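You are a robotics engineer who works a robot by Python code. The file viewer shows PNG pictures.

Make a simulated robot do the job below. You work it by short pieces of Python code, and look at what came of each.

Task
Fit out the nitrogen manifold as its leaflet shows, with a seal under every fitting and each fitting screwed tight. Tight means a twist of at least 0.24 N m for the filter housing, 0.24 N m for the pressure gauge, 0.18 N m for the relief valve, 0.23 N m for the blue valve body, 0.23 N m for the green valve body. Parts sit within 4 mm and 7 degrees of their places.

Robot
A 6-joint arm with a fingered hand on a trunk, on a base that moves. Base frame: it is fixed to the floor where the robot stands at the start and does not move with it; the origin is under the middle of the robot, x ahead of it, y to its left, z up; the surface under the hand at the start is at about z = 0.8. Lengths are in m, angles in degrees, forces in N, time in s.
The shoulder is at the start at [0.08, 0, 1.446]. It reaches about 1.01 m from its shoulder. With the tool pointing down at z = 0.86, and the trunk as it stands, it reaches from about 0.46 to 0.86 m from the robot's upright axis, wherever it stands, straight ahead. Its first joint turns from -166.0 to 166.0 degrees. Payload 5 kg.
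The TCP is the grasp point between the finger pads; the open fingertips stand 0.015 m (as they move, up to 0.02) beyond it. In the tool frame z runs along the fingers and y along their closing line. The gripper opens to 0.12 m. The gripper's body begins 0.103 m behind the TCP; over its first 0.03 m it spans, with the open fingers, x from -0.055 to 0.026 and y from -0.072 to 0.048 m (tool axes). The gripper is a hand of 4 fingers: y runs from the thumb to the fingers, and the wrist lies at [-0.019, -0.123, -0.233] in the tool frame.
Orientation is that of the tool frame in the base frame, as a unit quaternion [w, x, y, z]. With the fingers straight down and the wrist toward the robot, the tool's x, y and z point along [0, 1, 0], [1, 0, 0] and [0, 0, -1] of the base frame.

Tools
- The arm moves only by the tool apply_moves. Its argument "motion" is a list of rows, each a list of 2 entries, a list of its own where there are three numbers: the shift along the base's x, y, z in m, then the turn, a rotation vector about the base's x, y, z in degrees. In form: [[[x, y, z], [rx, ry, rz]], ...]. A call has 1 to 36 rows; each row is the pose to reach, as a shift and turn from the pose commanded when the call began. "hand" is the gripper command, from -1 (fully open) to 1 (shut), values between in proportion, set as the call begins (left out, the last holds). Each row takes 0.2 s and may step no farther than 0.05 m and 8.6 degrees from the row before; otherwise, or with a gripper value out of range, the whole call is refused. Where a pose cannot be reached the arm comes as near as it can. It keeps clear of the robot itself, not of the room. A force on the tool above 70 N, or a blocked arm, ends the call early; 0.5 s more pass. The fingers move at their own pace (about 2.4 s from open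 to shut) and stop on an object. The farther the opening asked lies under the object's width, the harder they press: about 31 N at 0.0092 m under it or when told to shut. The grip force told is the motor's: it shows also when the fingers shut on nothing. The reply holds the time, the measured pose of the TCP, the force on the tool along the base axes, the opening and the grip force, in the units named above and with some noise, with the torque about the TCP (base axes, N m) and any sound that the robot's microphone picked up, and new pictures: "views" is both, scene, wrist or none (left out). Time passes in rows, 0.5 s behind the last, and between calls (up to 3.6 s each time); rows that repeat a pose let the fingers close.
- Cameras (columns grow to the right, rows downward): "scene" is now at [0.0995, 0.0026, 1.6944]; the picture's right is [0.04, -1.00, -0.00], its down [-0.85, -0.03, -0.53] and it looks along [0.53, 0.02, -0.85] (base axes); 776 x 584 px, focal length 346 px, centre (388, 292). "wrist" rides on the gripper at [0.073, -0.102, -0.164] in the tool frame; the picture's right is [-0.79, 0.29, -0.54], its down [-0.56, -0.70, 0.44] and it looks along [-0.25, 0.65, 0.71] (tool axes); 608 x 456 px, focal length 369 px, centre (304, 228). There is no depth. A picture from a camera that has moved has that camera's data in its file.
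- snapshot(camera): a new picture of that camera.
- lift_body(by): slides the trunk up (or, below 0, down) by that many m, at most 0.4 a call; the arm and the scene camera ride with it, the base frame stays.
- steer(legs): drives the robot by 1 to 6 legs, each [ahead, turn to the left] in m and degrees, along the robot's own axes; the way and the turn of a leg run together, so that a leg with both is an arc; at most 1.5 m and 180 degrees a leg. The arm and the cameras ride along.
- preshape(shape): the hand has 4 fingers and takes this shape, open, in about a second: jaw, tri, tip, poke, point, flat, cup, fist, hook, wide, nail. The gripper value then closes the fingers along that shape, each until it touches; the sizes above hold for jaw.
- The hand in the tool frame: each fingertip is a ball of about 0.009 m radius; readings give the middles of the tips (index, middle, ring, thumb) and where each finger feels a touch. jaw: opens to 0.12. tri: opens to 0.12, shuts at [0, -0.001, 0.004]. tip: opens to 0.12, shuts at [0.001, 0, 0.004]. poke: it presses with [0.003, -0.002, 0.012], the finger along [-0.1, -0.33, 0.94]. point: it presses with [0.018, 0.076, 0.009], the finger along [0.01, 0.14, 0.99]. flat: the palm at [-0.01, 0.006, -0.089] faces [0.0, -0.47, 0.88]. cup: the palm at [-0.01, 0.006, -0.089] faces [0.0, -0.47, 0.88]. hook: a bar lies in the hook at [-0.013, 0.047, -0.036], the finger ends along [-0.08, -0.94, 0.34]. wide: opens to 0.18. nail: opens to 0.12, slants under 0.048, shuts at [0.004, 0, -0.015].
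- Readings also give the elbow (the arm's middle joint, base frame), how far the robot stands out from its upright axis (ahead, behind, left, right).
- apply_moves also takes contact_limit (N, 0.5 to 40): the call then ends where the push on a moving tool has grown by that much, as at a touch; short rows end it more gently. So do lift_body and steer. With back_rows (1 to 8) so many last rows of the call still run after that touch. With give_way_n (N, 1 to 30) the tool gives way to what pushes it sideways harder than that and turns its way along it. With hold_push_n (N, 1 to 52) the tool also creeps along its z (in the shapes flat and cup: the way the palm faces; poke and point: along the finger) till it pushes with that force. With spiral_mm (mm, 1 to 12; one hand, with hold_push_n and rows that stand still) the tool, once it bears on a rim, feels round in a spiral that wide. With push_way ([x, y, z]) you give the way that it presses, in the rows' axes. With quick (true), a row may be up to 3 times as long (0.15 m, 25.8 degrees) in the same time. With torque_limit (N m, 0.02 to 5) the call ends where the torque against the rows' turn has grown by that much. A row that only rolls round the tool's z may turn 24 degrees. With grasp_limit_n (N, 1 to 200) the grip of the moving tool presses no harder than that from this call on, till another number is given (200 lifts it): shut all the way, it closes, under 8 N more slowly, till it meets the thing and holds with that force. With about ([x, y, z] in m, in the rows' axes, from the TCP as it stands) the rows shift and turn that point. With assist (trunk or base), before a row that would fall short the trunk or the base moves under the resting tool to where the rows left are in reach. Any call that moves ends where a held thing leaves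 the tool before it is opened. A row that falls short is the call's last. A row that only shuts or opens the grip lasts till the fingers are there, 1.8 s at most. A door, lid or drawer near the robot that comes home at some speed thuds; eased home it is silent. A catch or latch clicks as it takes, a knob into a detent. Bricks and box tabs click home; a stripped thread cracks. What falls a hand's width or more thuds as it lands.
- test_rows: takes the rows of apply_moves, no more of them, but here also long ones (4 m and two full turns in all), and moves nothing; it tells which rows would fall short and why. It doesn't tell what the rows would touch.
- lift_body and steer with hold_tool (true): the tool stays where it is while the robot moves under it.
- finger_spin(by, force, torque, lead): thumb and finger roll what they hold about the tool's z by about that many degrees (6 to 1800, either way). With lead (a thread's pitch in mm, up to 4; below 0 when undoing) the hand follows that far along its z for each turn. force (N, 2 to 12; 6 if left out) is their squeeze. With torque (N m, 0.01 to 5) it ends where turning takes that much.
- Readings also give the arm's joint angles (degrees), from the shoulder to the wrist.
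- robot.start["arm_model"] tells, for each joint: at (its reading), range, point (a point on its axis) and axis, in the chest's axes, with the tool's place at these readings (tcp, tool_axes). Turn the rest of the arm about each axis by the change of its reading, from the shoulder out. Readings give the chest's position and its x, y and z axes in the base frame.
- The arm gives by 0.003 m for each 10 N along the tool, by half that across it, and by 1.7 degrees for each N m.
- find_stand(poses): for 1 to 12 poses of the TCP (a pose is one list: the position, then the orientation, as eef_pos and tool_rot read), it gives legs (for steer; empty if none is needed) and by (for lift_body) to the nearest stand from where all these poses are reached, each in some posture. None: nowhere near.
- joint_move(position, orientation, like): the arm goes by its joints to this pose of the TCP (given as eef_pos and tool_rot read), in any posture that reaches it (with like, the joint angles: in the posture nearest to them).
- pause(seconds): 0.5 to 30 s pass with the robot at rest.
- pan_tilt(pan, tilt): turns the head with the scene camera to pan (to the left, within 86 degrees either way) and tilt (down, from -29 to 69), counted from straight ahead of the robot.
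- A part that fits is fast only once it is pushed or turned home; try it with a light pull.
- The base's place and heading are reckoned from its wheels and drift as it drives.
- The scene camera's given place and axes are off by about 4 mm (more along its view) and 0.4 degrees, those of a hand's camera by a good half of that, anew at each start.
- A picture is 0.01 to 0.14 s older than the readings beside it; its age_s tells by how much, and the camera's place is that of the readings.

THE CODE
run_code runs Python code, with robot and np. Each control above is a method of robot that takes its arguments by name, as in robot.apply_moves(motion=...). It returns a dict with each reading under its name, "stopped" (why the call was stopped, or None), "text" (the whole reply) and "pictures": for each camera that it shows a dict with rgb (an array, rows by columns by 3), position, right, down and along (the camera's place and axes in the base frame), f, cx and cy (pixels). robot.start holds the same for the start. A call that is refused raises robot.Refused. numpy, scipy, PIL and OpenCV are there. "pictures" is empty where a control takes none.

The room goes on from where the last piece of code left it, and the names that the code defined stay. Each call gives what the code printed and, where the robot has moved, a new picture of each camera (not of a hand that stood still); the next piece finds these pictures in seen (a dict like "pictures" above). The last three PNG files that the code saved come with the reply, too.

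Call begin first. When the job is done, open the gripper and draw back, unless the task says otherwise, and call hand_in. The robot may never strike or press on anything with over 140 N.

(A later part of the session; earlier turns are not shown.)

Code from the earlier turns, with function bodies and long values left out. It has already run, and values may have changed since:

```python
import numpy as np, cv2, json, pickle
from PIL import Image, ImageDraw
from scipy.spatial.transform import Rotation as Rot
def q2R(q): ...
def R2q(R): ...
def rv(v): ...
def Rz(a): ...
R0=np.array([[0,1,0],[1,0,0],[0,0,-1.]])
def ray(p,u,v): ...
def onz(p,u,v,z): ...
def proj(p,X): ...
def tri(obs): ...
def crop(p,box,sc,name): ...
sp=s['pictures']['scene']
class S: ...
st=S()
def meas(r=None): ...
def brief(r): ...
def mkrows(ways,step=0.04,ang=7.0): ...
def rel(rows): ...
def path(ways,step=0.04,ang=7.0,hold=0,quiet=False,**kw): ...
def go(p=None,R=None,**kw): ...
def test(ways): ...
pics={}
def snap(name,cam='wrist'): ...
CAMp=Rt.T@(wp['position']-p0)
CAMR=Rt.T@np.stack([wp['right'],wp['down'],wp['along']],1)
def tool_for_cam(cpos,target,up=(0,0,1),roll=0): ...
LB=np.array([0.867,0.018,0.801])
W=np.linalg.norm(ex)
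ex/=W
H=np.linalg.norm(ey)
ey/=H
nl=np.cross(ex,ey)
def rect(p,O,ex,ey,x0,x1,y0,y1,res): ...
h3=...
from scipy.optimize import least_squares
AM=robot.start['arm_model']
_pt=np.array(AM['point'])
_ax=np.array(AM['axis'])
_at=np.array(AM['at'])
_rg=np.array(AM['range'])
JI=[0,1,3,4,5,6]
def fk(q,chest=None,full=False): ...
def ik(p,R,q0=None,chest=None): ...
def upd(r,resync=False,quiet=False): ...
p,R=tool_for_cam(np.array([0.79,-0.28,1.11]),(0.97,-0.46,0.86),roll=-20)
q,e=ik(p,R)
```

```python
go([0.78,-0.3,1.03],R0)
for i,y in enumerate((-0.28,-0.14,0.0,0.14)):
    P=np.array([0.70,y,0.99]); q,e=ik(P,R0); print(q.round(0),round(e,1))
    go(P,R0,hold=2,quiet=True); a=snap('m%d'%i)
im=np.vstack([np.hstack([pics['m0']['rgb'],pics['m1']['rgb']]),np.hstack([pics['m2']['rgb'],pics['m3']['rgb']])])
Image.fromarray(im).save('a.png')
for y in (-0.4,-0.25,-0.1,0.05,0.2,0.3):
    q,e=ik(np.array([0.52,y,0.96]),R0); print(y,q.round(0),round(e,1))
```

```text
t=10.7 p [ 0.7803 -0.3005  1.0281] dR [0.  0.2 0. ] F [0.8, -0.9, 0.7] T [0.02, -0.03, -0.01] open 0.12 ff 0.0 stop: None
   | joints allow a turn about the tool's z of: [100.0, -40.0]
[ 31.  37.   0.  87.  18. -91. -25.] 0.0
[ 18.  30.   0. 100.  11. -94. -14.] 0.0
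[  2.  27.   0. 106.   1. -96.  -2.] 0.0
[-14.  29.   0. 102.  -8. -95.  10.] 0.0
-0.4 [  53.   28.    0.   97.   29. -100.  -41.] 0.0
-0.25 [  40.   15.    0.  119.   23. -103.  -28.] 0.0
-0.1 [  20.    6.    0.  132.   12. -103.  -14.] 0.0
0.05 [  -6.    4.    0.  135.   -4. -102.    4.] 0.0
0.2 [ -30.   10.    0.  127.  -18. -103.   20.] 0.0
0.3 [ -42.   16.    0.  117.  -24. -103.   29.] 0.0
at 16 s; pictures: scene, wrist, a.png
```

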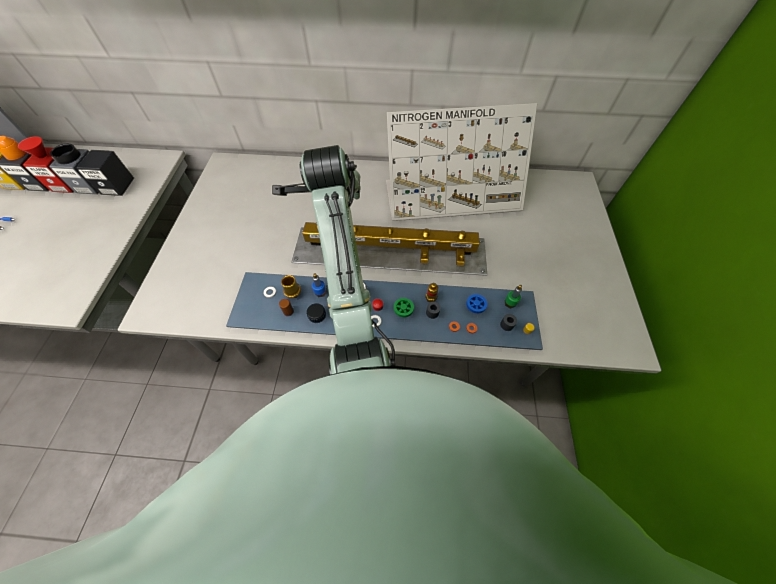

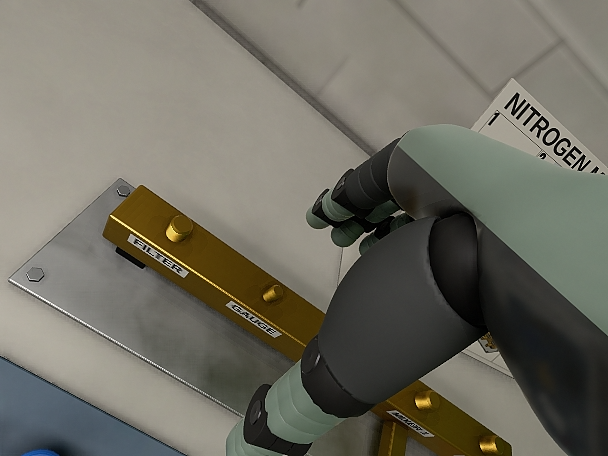

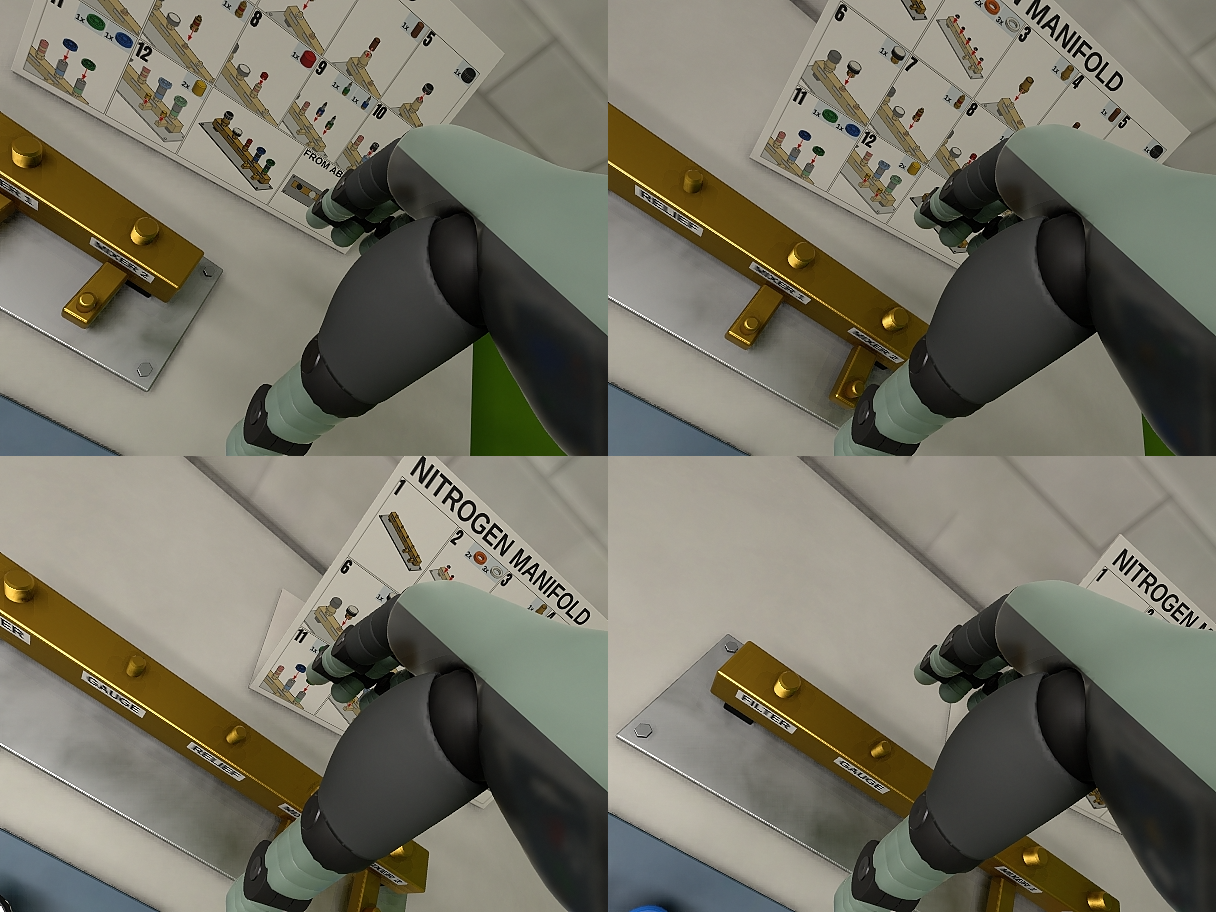

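```python
pics['scene1']=seen['scene']
for i,y in enumerate((0.26,0.16,0.06,-0.04,-0.14,-0.24,-0.34,-0.42)):
    P=np.array([0.52,y,0.94]); q,e=ik(P,R0)
    assert e<1
    r=go(P,R0,hold=2,quiet=True); a=snap('p%d'%i)
    if r['stopped']: break
def mont(names,nc,fn):
    ims=[pics[n]['rgb'] for n in names]
    while len(ims)%nc: ims.append(ims[0]*0)
    Image.fromarray(np.vstack([np.hstack(ims[i:i+nc]) for i in range(0,len(ims),nc)])).save(fn)
mont(['p0','p1','p2','p3'],2,'a.png');mont(['p4','p5','p6','p7'],2,'b.png')
```

```text
at 26 s; pictures: scene, wrist, a.png, b.png
```

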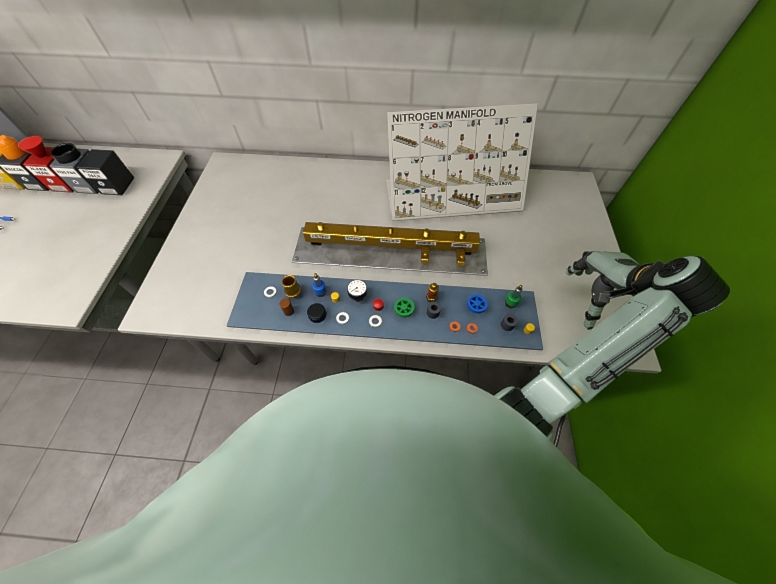

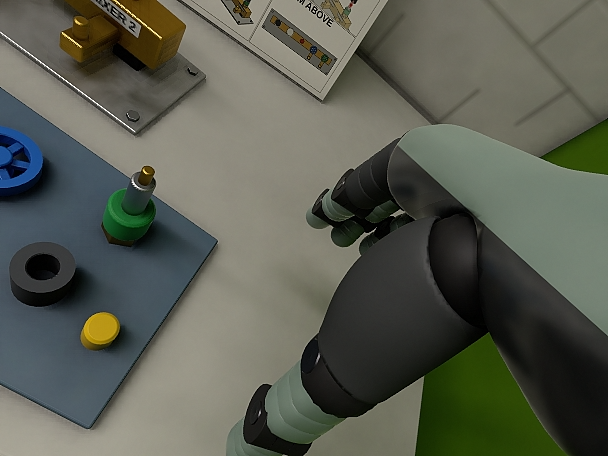

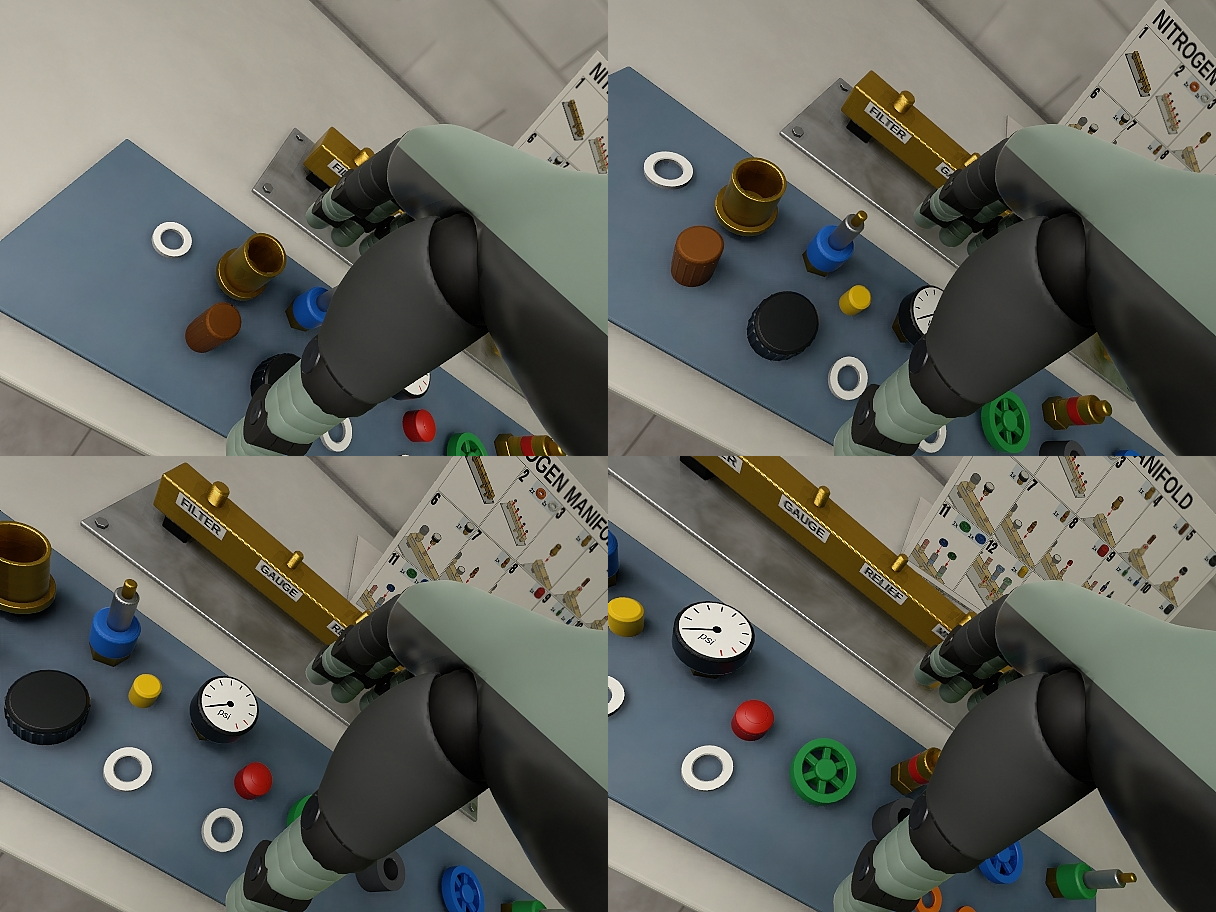

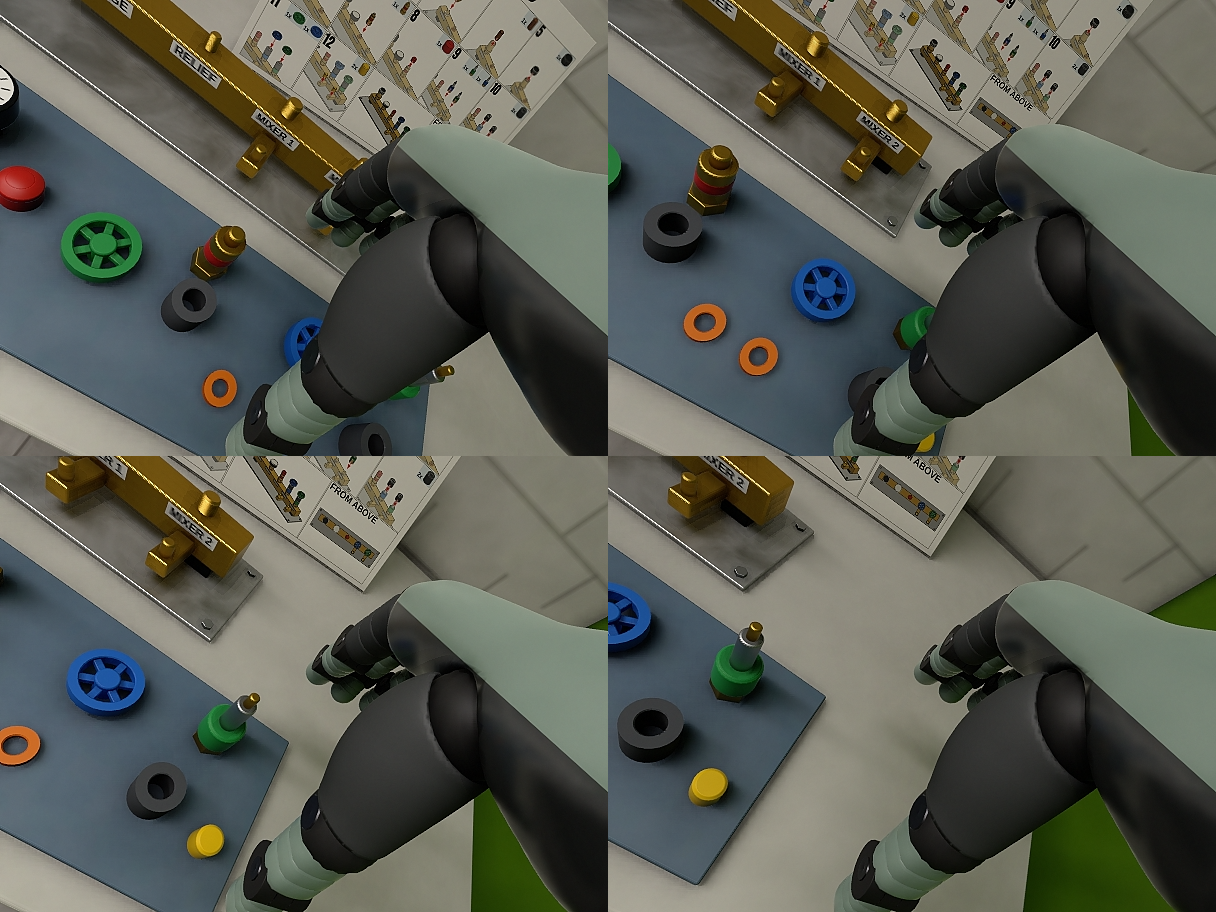

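```python
pics['scene2']=seen['scene']
go([0.56,-0.2,0.97],R0,quiet=True)
go([0.56,0.05,0.97],R0,hold=3,quiet=True)
for i in range(5):
    r=robot.snapshot(camera='wrist'); p=r['pictures']['wrist']
    print(list(r.keys()) if i==0 else '',p['position'],p['along'],p['age_s'])
for i in range(5):
    r=robot.pause(seconds=0.5); print(r['eef_pos'],r['tool_rot'],r['contact_force'],r['wrist_torque'],r['chest position'])
print(st.p)
print(onz(sp,558,415,0),onz(sp,570,470,0),onz(sp,640,381,0.8),onz(sp,137,343,0.8))
```

```text
['stopped', 'text', 'taken', 'pictures'] [0.4611 0.1279 1.1334] [ 0.6516 -0.2542 -0.7147] 0.043
 [0.4611 0.1279 1.1334] [ 0.6516 -0.2542 -0.7147] 0.043
 [0.4611 0.1279 1.1334] [ 0.6516 -0.2542 -0.7147] 0.043
 [0.4611 0.1279 1.1334] [ 0.6516 -0.2542 -0.7147] 0.043
 [0.4611 0.1279 1.1334] [ 0.6516 -0.2542 -0.7147] 0.043
[0.5628, 0.0539, 0.9695] [-0.001, 0.708, 0.706, 0.0] [-0.2, 0.1, 0.4] [-0.05, 0.0, -0.01] [0.001, -0.0005, 1.3647]
[0.5629, 0.0538, 0.9695] [-0.001, 0.708, 0.706, 0.0] [0.5, 0.2, 0.2] [-0.04, 0.0, 0.01] [0.001, -0.0006, 1.3647]
[0.5629, 0.0538, 0.9695] [-0.001, 0.708, 0.706, 0.0] [-0.6, -0.3, -0.4] [0.05, -0.03, 0.05] [0.001, -0.0007, 1.3647]
[0.5629, 0.0537, 0.9695] [-0.001, 0.708, 0.706, 0.0] [0.7, 0.2, -0.4] [-0.01, 0.0, 0.03] [0.001, -0.0007, 1.3647]
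[0.5629, 0.0537, 0.9695] [-0.001, 0.708, 0.706, 0.0] [0.1, 0.0, 0.1] [0.0, -0.03, -0.01] [0.001, -0.0007, 1.3647]
[0.56 0.05 0.97]
[ 0.5003 -0.7835  0.    ] [ 0.2687 -0.7853  0.    ] [ 0.4064 -0.6458  0.8   ] [0.4594 0.7165 0.8   ]
at 33 s; pictures: scene, wrist
```

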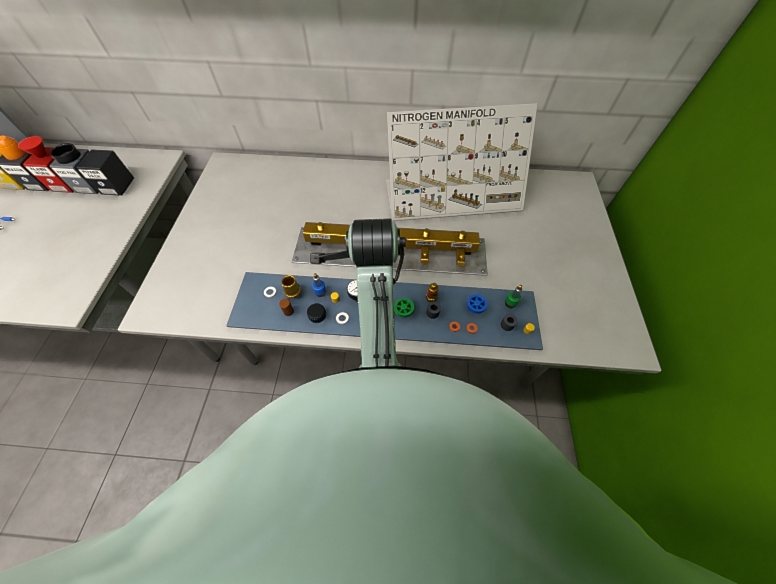

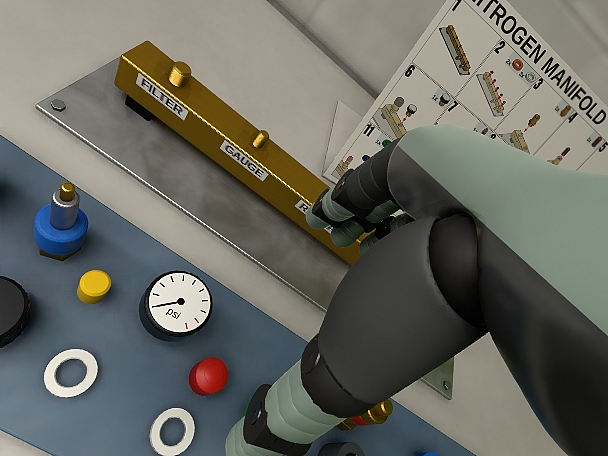

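```python
h4='''
def sync(): st.p,st.R=meas()
def fgo(p=None,R=None,**kw):
    sync(); return go(p,R,**kw)
def fine(p,R=None,tol=0.0003,n=3,**kw):
    p=np.array(p,float); R=st.R if R is None else R
    kw.setdefault('quiet',True)
    r=fgo(p,R,hold=1,**kw)
    for i in range(n):
        if r['stopped']: break
        pm,Rm=meas()
        if np.linalg.norm(pm-p)<tol and np.linalg.norm(Rot.from_matrix(Rm@R.T).as_rotvec(degrees=True))<0.3: break
        r=fgo(p,R,hold=1,quiet=True)
    return r
def pose_view(X,R,u,v,dist):
    d=CAMR@np.array([(u-304)/369.3,(v-228)/369.3,1]);d/=np.linalg.norm(d)
    return np.array(X)-R@(CAMp+d*dist)
def pathok(p,R,verbose=False):
    sync(); q=np.array(st.last['joint angles'])
    for pi,Ri in mkrows([(np.array(p,float),R)],0.05,10):
        q,e=ik(pi,Ri,q)
        if e>1: return False
    if verbose: print(q.round(0))
    return True
'''
open('h4.py','w').write(h4); exec(h4)
X=np.array([0.56,0.12,0.81]); k=0
for yaw,tilt,d in ((-40,(0,0,0),0.36),(-75,(0,10,0),0.36),(-20,(15,10,0),0.34),(0,(0,20,0),0.32),(35,(0,0,0),0.37),(70,(0,0,0),0.37),(95,(0,10,0),0.37),(30,(-15,10,0),0.36)):
    R=rv(tilt)@Rz(yaw)@R0; P=pose_view(X,R,170,250,d)
    ok=pathok(P,R,True); print(yaw,P,ok)
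    if ok and P[2]>0.92:
        r=fgo(P,R,hold=4,quiet=True); snap('c%d'%k);k+=1
mont(['c%d'%i for i in range(k)],3,'a.png')
```

```text
-40 [0.4584 0.1086 0.964 ] False
-75 [0.4983 0.1689 0.9773] False
[   1.    6.    0.  131.    2. -113.   24.]
-20 [0.5009 0.036  0.9413] True
0 [0.5523 0.046  0.9392] False
[  11.   12.    0.  126.   27. -109.  -30.]
35 [0.5408 0.0162 0.9728] True
70 [0.6039 0.024  0.9728] False
95 [0.6674 0.0515 0.9564] False
30 [0.565  0.0642 0.9862] False
at 37 s; pictures: scene, wrist, a.png
```

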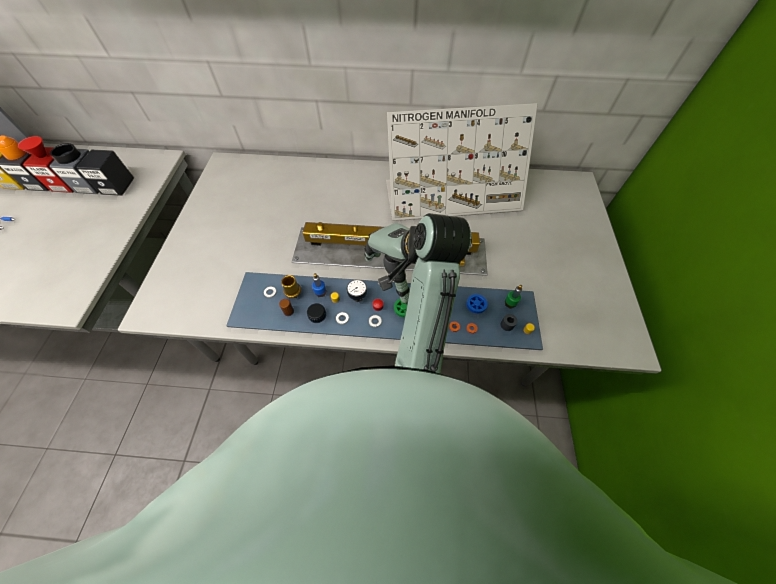

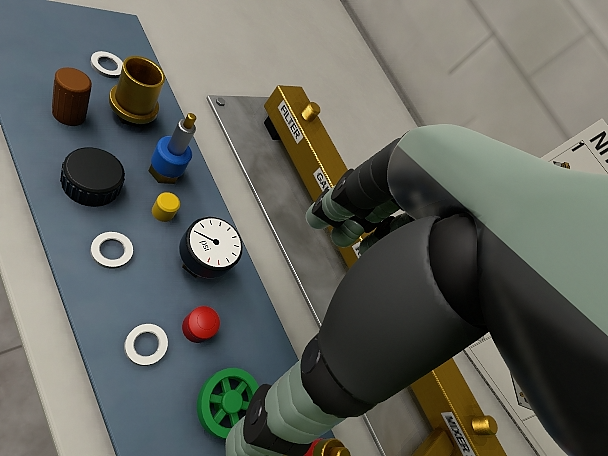

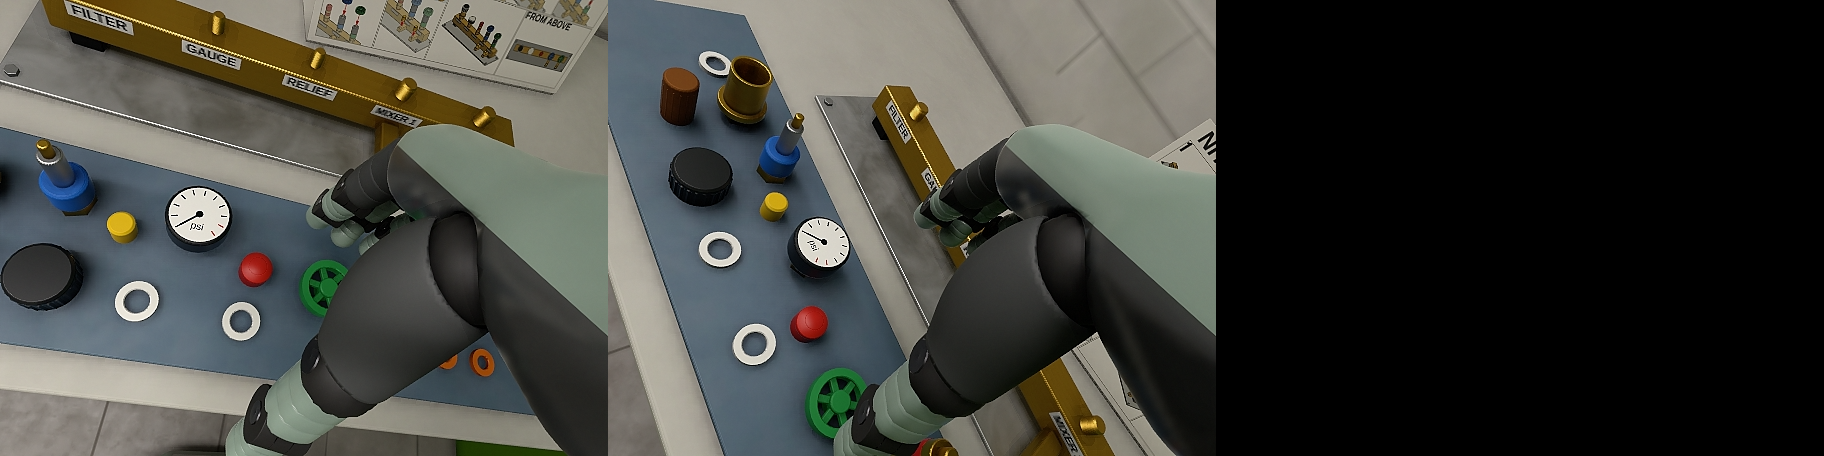

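```python
r=upd(robot.lift_body(by=0.17,hold_tool=True),resync=True)
for yaw,tilt,d in ((70,(0,0,0),0.37),(95,(0,10,0),0.37),(30,(-15,10,0),0.36),(0,(0,20,0),0.32),(-40,(0,0,0),0.36),(-75,(0,10,0),0.36),(-60,(10,-10,0),0.36),(0,(0,-15,0),0.40)):
    R=rv(tilt)@Rz(yaw)@R0; P=pose_view(X,R,170,250,d)
    ok=pathok(P,R,True); print(yaw,P,ok)
    if ok and P[2]>0.92:
        r=fgo(P,R,hold=4,quiet=True); snap('c%d'%k);k+=1
mont(['c%d'%i for i in range(2,k)],3,'a.png')
```

```text
t=40.2 p [0.5403 0.0173 0.9677] dR [-0.2  0.2 35. ] F [0.2, -0.7, -0.1] T [0.02, -0.01, -0.03] open 0.12 ff 0.0 stop: None
[ 11.  19.   0.  84.  37. -96. -75.]
70 [0.6039 0.024  0.9728] True
[   6.   54.    0.   18.   35.  -90. -104.]
95 [0.6674 0.0515 0.9564] True
[ -7.  10.   0. 104.   2. -92. -26.]
30 [0.565  0.0642 0.9862] True
[ -3.   9.   0.  98.  -1. -90.   3.]
0 [0.5523 0.046  0.9392] True
[-32.  -7.   0. 116. -35. -95.  65.]
-40 [0.4584 0.1086 0.964 ] True
-75 [0.4983 0.1689 0.9773] False
[-36. -12.   0. 116. -35. -94.  95.]
-60 [0.4352 0.1186 0.9463] True
[ -9. -31.   0. 127. -10. -45.  13.]
0 [0.4246 0.0459 0.9696] True
t=54.5 p [0.4333 0.1013 0.9524] dR [ 10.7  -6.5 -44.9] F [-0.5, 0.2, 0.5] T [0.0, 0.0, 0.02] open 0.12 ff 0.1 stop: out of reach
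   | out of reach, approached as far as the arm can: row 3 (row 3: the arm would meet the robot's body; short by 0.007 m and 5.0 degrees)
   | joints allow a turn about the tool's z of: [40.0, 0.0]
at 55 s; pictures: scene, wrist, a.png
```

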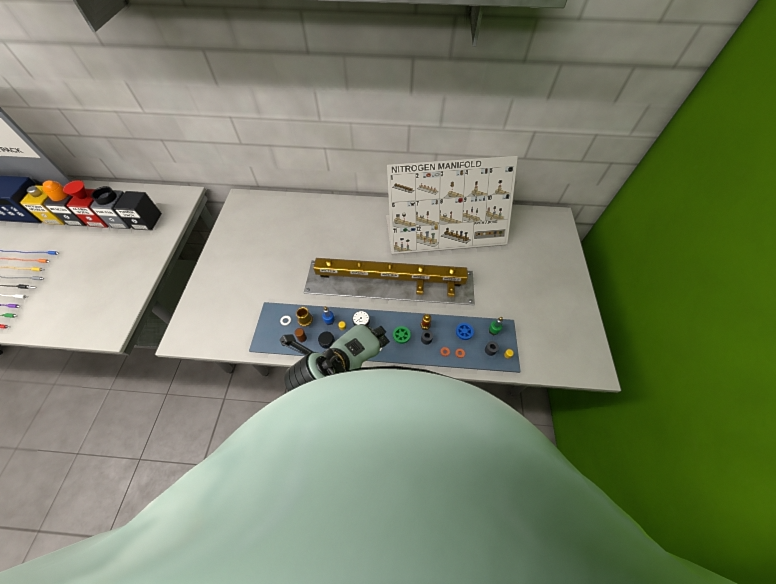

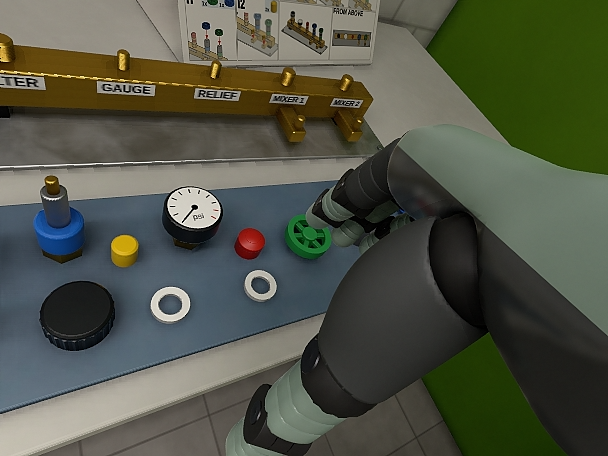

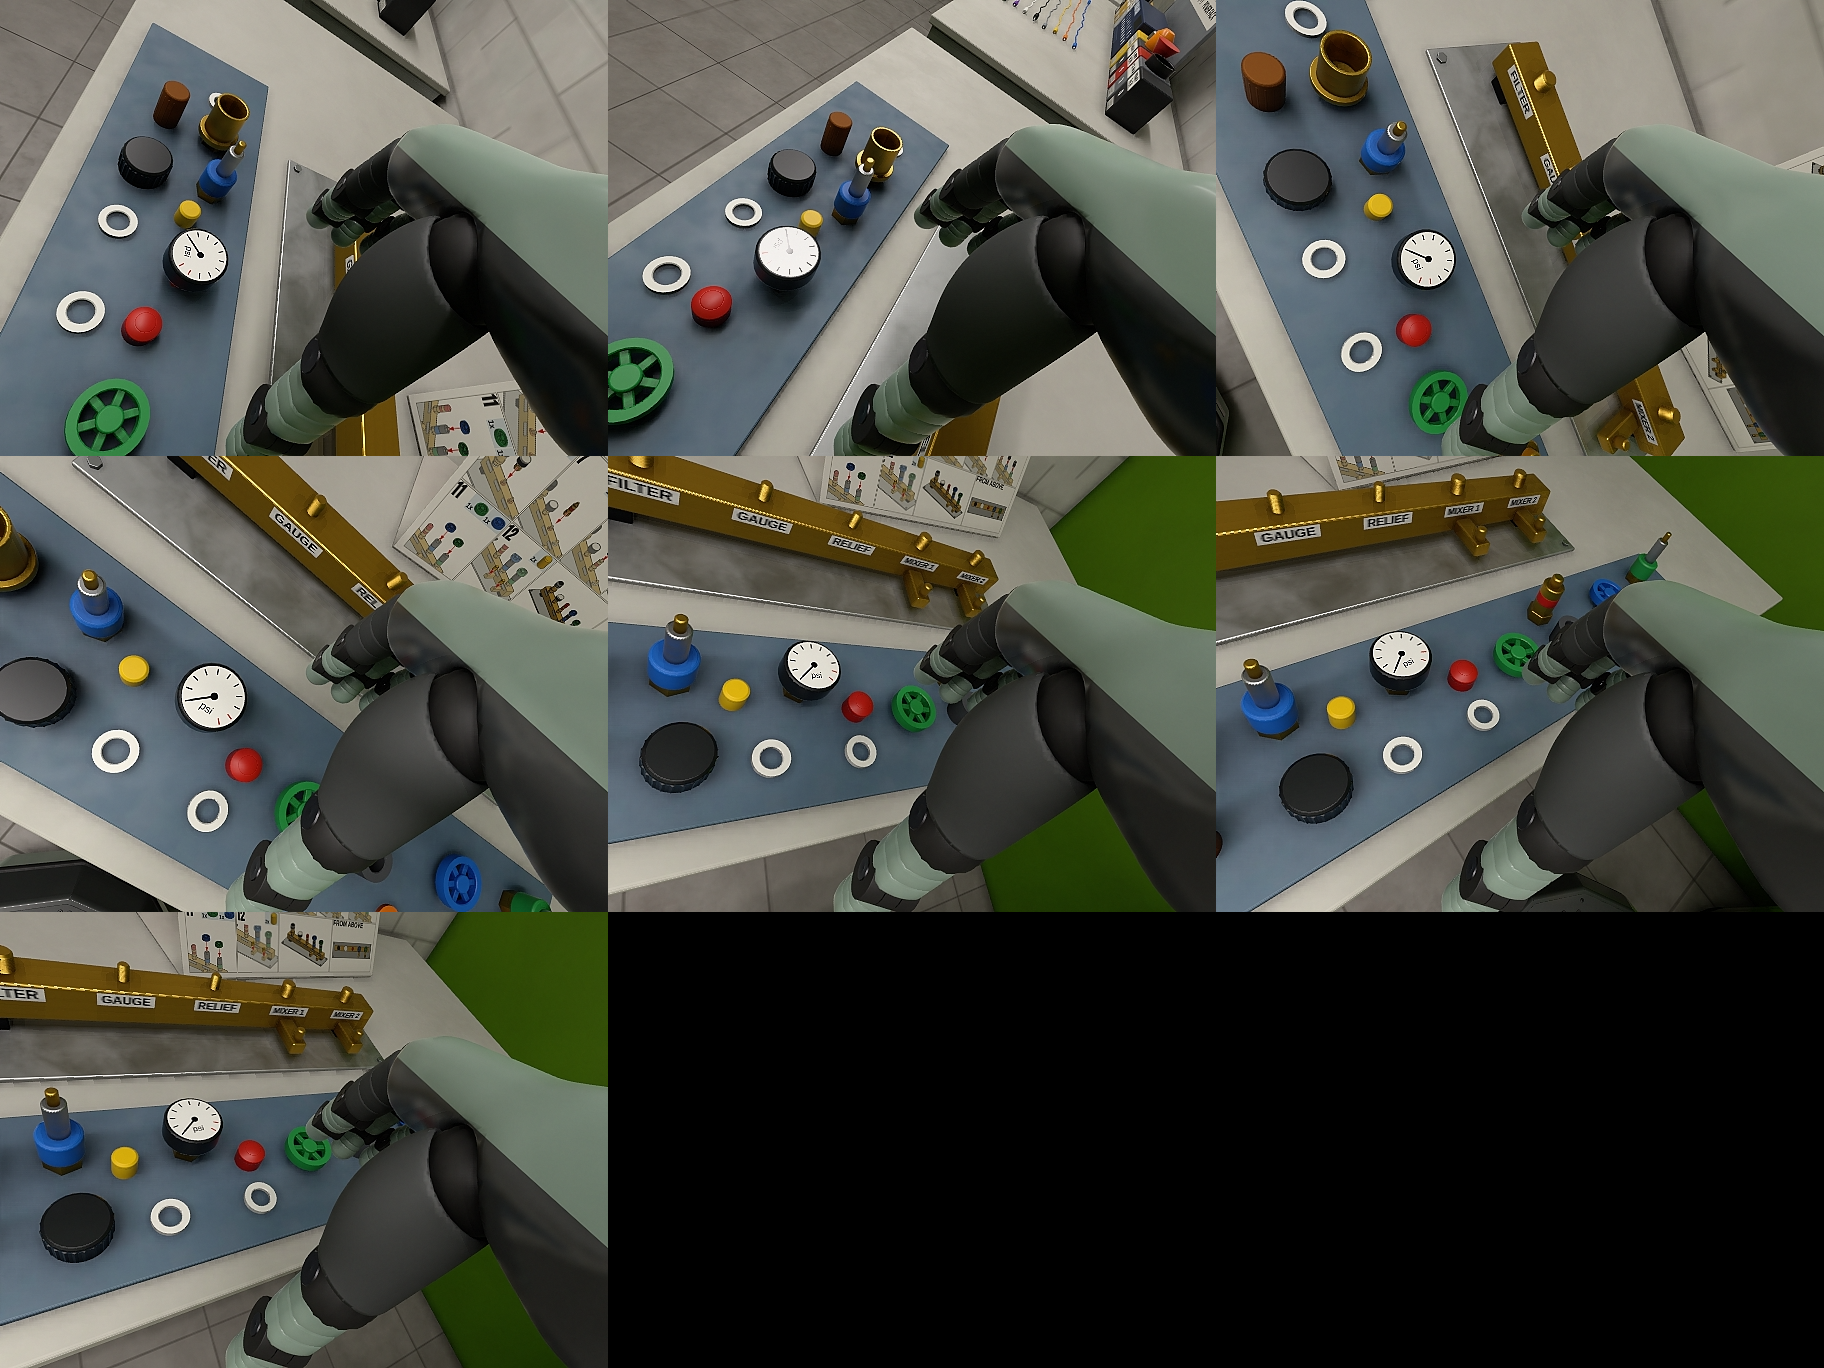

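```python
fgo([0.58,0.05,0.98],R0,quiet=True)
h5='''
from scipy.ndimage import map_coordinates, gaussian_filter
cal=dict(x=np.zeros(6),f=369.3,k1=0.0)
def camof(p,c=None):
    c=c or cal
    C=np.stack([p['right'],p['down'],p['along']],1); U,_,Vt=np.linalg.svd(C); C=U@Vt
    if p['cx']!=304: 
        x=c.get('xs',np.zeros(6)); return np.array(p['position'])+C@x[:3],C@rv(x[3:]),p['f']
    return np.array(p['position'])+C@c['x'][:3], C@rv(c['x'][3:]), c['f']
def cp(p,c=None):
    o,C,f=camof(p,c); d=dict(p); d.update(position=o,right=C[:,0],down=C[:,1],along=C[:,2],f=f); return d
def toolof(p):
    C=np.stack([p['right'],p['down'],p['along']],1); U,_,Vt=np.linalg.svd(C@CAMR.T); R=U@Vt
    return np.array(p['position'])-R@CAMp,R
def circ(c,r,th,A=None):
    v=np.stack([np.cos(th),np.sin(th),0*th],-1)*r
    return np.asarray(c)+(v if A is None else v@A.T)
def chan(p,w):
    key='_ch'+str(w)
    if key not in p: p[key]=gaussian_filter(p['rgb'].astype(float)@np.array(w,float),0.6)
    return p[key]
def edges(img,uv,nrm,sign,rng=3.0,thr=4):
    ts=np.arange(-rng,rng+1e-6,0.25)
    P=uv[:,None,:]+ts[None,:,None]*nrm[:,None,:]
    v=map_coordinates(img,[P[...,1]-0.5,P[...,0]-0.5],order=3,mode='nearest',prefilter=False)
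    g=np.gradient(v,0.25,axis=1); g=np.abs(g) if sign==0 else g*sign
    i=np.clip(g.argmax(1),1,len(ts)-2); k=np.arange(len(uv))
    a,b,c=g[k,i-1],g[k,i],g[k,i+1]
    den=a-2*b+c; dd=np.where(den<-1e-9,0.5*(a-c)/np.where(den<-1e-9,den,-1),0).clip(-1,1)
    t=ts[i]+dd*0.25
    ok=(b>thr)&(g.argmax(1)>0)&(g.argmax(1)<len(ts)-1)&(uv[:,0]>4)&(uv[:,0]<img.shape[1]-4)&(uv[:,1]>4)&(uv[:,1]<img.shape[0]-4)
    return uv+t[:,None]*nrm,ok,b
def arc_samples(P,c,r,half,n=24,A=None,span=80):
    d=(P['position']-np.asarray(c)); d=d if A is None else A.T@d
    a0=np.arctan2(d[1],d[0])
    if half=='all': return np.linspace(0,2*np.pi,2*n,endpoint=False)
    return a0+(np.pi if half=='far' else 0)+np.radians(np.linspace(-span,span,n))
def arc_norm(P,c,r,th,A=None):
    uv=proj(P,circ(c,r,th,A)); t=proj(P,circ(c,r,th+1e-3,A))-uv
    n=np.stack([t[:,1],-t[:,0]],1); n/=np.linalg.norm(n,axis=1)[:,None]
    o=proj(P,circ(c,r*1.01,th,A))-uv; n*=np.sign((n*o).sum(1))[:,None]
    return uv,n
HANDPOLY=np.array([(608,168),(530,160),(470,122),(410,122),(385,142),(340,168),(300,205),(303,228),(335,250),(350,256),(325,300),(315,332),(296,358),(270,380),(250,388),(238,415),(220,440),(220,456),(608,456)],np.float32)
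def inhand(uv,poly=None):
    poly=HANDPOLY if poly is None else poly
    return np.array([cv2.pointPolygonTest(poly,(float(u),float(v)),False)>=0 for u,v in uv])
'''
open('h5.py','w').write(h5); exec(h5)
G=(.33,.33,.33)
print('dial',tri([(pics['c1'],215.5,241.5),(pics['c0'],199.5,214),(pics['c2'],200,255),(pics['c5'],214,240.5),(pics['c7'],186,198)]))
print('w2',tri([(pics['c1'],111.5,249.5),(pics['c0'],137,301),(pics['c2'],118,220.5),(pics['c5'],115.5,295),(pics['c7'],186,298)]))
print('w3',tri([(pics['c1'],146.5,344),(pics['c0'],241,321),(pics['c2'],81,311.5),(pics['c5'],207.5,355),(pics['c7'],267,259)]))
crop(pics['c5'],(60,100,290,400),4,'a.png')
```

```text
dial (array([0.5772, 0.0984, 0.8554]), [array([0.4376, 0.7021]), array([-1.2326,  0.3895]), array([0.2478, 0.0181]), array([0.008 , 1.3797]), array([-0.9389, -0.8884])])
w2 (array([0.5112, 0.1336, 0.8112]), [array([ 1.0393, -0.2028]), array([-1.5096,  0.3641]), array([0.243, 0.475]), array([0.3943, 1.3242]), array([-0.2473,  0.1211])])
w3 (array([0.5056, 0.0483, 0.8103]), [array([0.2009, 0.0712]), array([-1.0449,  0.4724]), array([0.173 , 0.4593]), array([0.2262, 0.9294]), array([-0.4829, -0.5128])])
at 56 s; pictures: scene, wrist, a.png
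```

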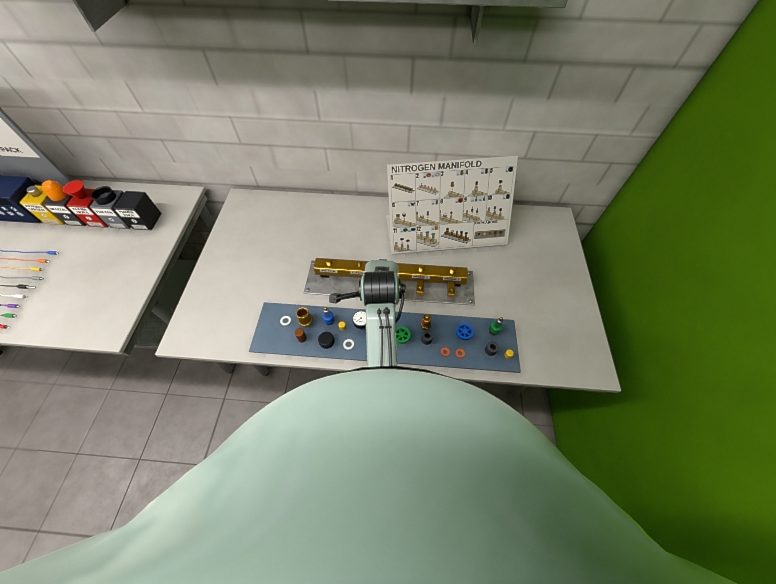

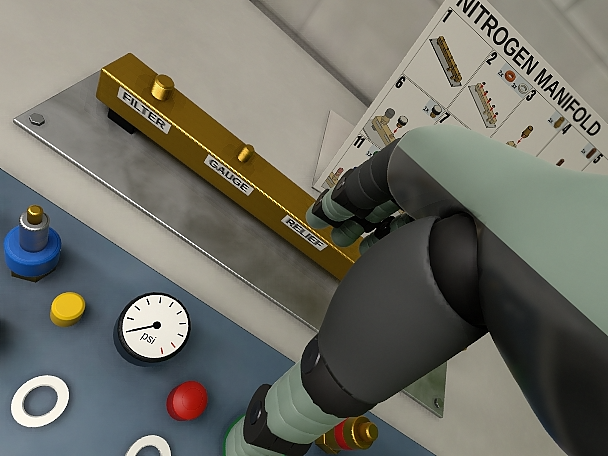

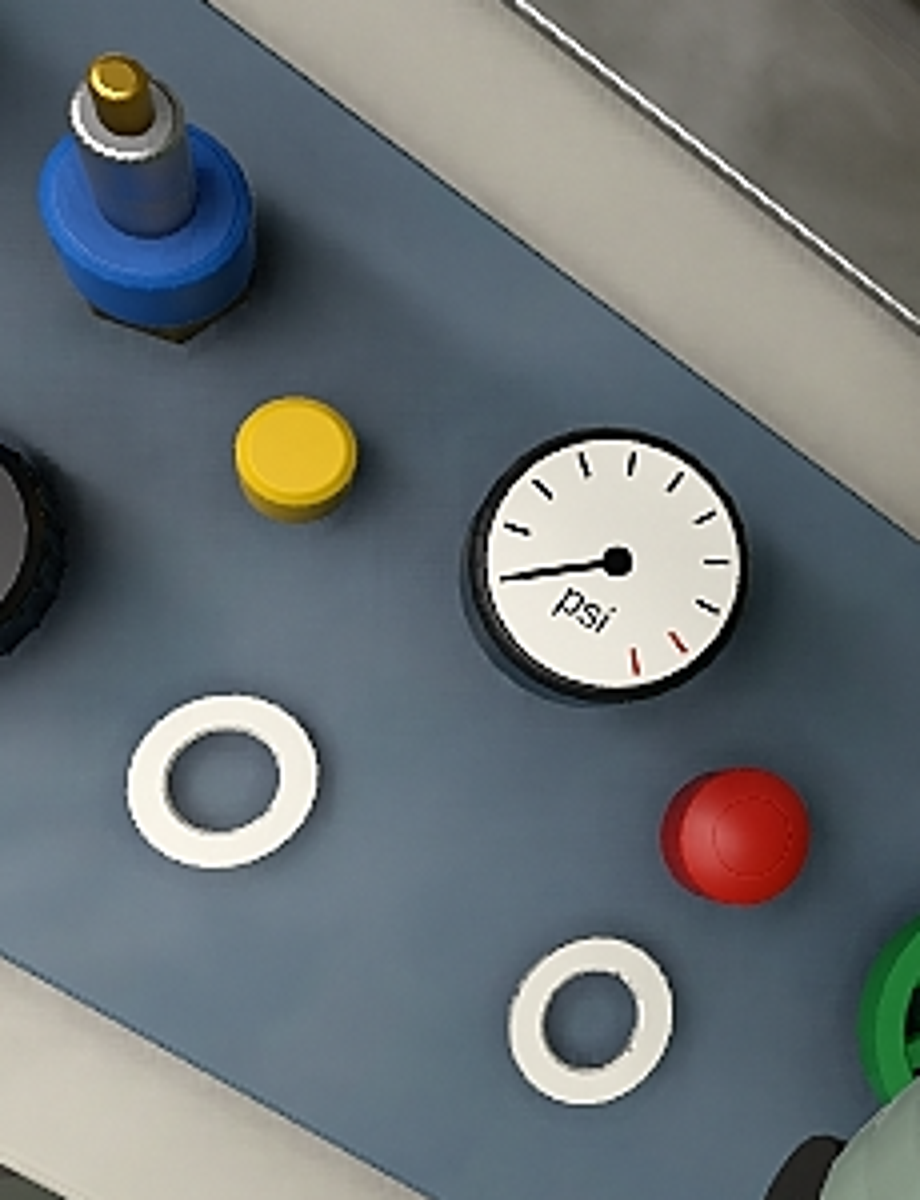

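```python
h6='''
def fitmodel(par,free,arcs,views,iters=(4,3,2,1.5),fitcam=False,verbose=True,poly=None,fitf=False):
    # arcs: list of (fn(par)->(c,r[,A]), half, channel weights, sign(outward gradient), views or None)
    par=dict(par); c=dict(cal); c['x']=cal['x'].copy()
    for rng in iters:
        obs=[]
        for vn in views:
            P=cp(pics[vn],c)
            for ai,(fn,half,w,sg,*vs) in enumerate(arcs):
                if vs and vs[0] is not None and vn not in vs[0]: continue
                g=fn(par); cc,r=g[0],g[1]; A=g[2] if len(g)>2 else None
                if (np.asarray(cc)-P['position'])@P['along']<0.05: continue
                th=arc_samples(P,cc,r,half,A=A); uv,n=arc_norm(P,cc,r,th,A)
                e,ok,b=edges(chan(pics[vn],w),uv,n,sg,rng)
                if P['cx']==304: ok&=~inhand(uv,poly)
                if ok.sum()>=6: obs.append((vn,ai,th[ok],e[ok],n[ok]))
        def unpack(x):
            p=dict(par); p.update({k:v/1000 for k,v in zip(free,x)}); cc=dict(c)
            if fitcam: 
                y=x[len(free):]; cc['x']=np.r_[y[:3]/1000,y[3:6]]
                if fitf: cc['f']=y[6]
            return p,cc
        def res(x,split=False):
            p,cc=unpack(x); Ps={vn:cp(pics[vn],cc) for vn in views}; out=[]
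            for vn,ai,th,e,n in obs:
                g=arcs[ai][0](p); out.append(((proj(Ps[vn],circ(g[0],g[1],th,g[2] if len(g)>2 else None))-e)*n).sum(1))
            return out if split else np.concatenate(out)
        x0=np.array([par[k]*1000 for k in free]+(list(c['x'][:3]*1000)+list(c['x'][3:])+([c['f']] if fitf else []) if fitcam else []))
        o=least_squares(res,x0,loss='soft_l1' if rng>2 else 'cauchy',f_scale=0.4,x_scale='jac',diff_step=None)
        par,c=unpack(o.x)
    rs=res(o.x,True)
    try: sd=np.sqrt(np.diag(np.linalg.inv(o.jac.T@o.jac)))*0.5
    except Exception: sd=np.zeros(len(o.x))
    if verbose:
        print('n',len(o.fun),'med res',np.median(np.abs(o.fun)).round(3),{k:'%.1f(%.2f)'%(par[k]*1000,s_) for k,s_ in zip(free,sd)})
        if fitcam: print(c,sd[len(free):])
        print({vn:round(float(np.median(np.abs(np.concatenate([r for r,ob in zip(rs,obs) if ob[0]==vn])))),2) for vn in views if any(ob[0]==vn for ob in obs)})
    return par,c
'''
open('h6.py','w').write(h6); exec(h6)
OR=(0.7,0,-0.7)
par=dict(dx=0.5772,dy=0.0984,dz=0.8554,dr=0.023,w2x=.5112,w2y=.1336,w3x=.5056,w3y=.0483,wz=0.811,wo=0.019,wi=0.011,oz=0.810,oo=0.016,oi=0.008)
X,_=tri([(pics['p0'],172,239),(pics['p1'],60,169)]);print(X);par['w1x'],par['w1y']=onz(pics['p0'],172,239,0.811)[:2]
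par['o1x'],par['o1y']=onz(pics['p5'],97,322.5,0.810)[:2];par['o2x'],par['o2y']=onz(pics['p5'],150.5,357,0.810)[:2]
arcs=[(lambda p:((p['dx'],p['dy'],p['dz']),p['dr']),'all',G,-1)]
for w in ('w1','w2','w3'):
    vs=None if w!='w1' else ['p0','p1']
    arcs+=[(lambda p,w=w:((p[w+'x'],p[w+'y'],p['wz']),p['wo']),'far',G,-1,vs),(lambda p,w=w:((p[w+'x'],p[w+'y'],p['wz']),p['wi']),'near',G,1,vs)]
for w in ('o1','o2'):
    vs=['p4','p5','p6','c0']
    arcs+=[(lambda p,w=w:((p[w+'x'],p[w+'y'],p['oz']),p['oo']),'far',OR,-1,vs),(lambda p,w=w:((p[w+'x'],p[w+'y'],p['oz']),p['oi']),'near',OR,1,vs)]
views=['p%d'%i for i in range(7)]+['c%d'%i for i in range(9)]
par1,c1=fitmodel(par,list(par),arcs,views,fitcam=True)
par2,c2=fitmodel(par1,list(par),arcs,views,fitcam=True,fitf=True)
```

```text
[0.5816 0.3364 0.8152]
n 1614 med res 0.251 {'dx': '576.7(0.07)', 'dy': '98.0(0.06)', 'dz': '856.2(0.25)', 'dr': '23.0(0.04)', 'w2x': '510.8(0.08)', 'w2y': '132.9(0.07)', 'w3x': '505.4(0.09)', 'w3y': '48.2(0.11)', 'wz': '813.0(0.27)', 'wo': '16.1(0.07)', 'wi': '9.7(0.06)', 'oz': '809.4(0.62)', 'oo': '13.3(0.12)', 'oi': '6.6(0.09)', 'w1x': '583.0(0.10)', 'w1y': '336.2(0.11)', 'o1x': '498.7(0.20)', 'o1y': '-153.7(0.11)', 'o2x': '495.4(0.19)', 'o2y': '-198.0(0.10)'}
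{'x': array([-0.0008,  0.    ,  0.0018, -0.0046, -0.0206, -0.0389]), 'f': 369.3, 'k1': 0.0} [0.3786 0.453  0.4013 0.0705 0.0672 0.0462]
{'p0': 0.1, 'p1': 0.25, 'p2': 0.12, 'p3': 0.77, 'p4': 0.72, 'p5': 0.08, 'p6': 0.06, 'c0': 0.49, 'c1': 0.26, 'c2': 0.15, 'c3': 0.25, 'c4': 0.54, 'c5': 0.73, 'c6': 0.16, 'c7': 0.78, 'c8': 0.57}
n 1615 med res 0.244 {'dx': '576.8(0.07)', 'dy': '97.9(0.06)', 'dz': '856.6(0.25)', 'dr': '23.2(0.04)', 'w2x': '510.6(0.08)', 'w2y': '132.9(0.07)', 'w3x': '505.3(0.09)', 'w3y': '47.9(0.10)', 'wz': '813.2(0.26)', 'wo': '16.2(0.06)', 'wi': '9.7(0.06)', 'oz': '810.0(0.60)', 'oo': '13.2(0.11)', 'oi': '6.7(0.09)', 'w1x': '582.9(0.11)', 'w1y': '336.4(0.12)', 'o1x': '498.5(0.20)', 'o1y': '-153.9(0.11)', 'o2x': '495.3(0.20)', 'o2y': '-198.2(0.11)'}
{'x': array([-0.0017,  0.0004,  0.0053,  0.1239,  0.2671, -0.1081]), 'f': np.float64(362.05630466514793), 'k1': 0.0} [0.4184 0.4756 0.9564 0.0784 0.0834 0.0427 1.4115]
{'p0': 0.14, 'p1': 0.24, 'p2': 0.11, 'p3': 0.75, 'p4': 0.7, 'p5': 0.07, 'p6': 0.04, 'c0': 0.43, 'c1': 0.3, 'c2': 0.13, 'c3': 0.25, 'c4': 0.48, 'c5': 0.74, 'c6': 0.11, 'c7': 0.72, 'c8': 0.56}
at 56 s; pictures: none, as the robot has not moved
```

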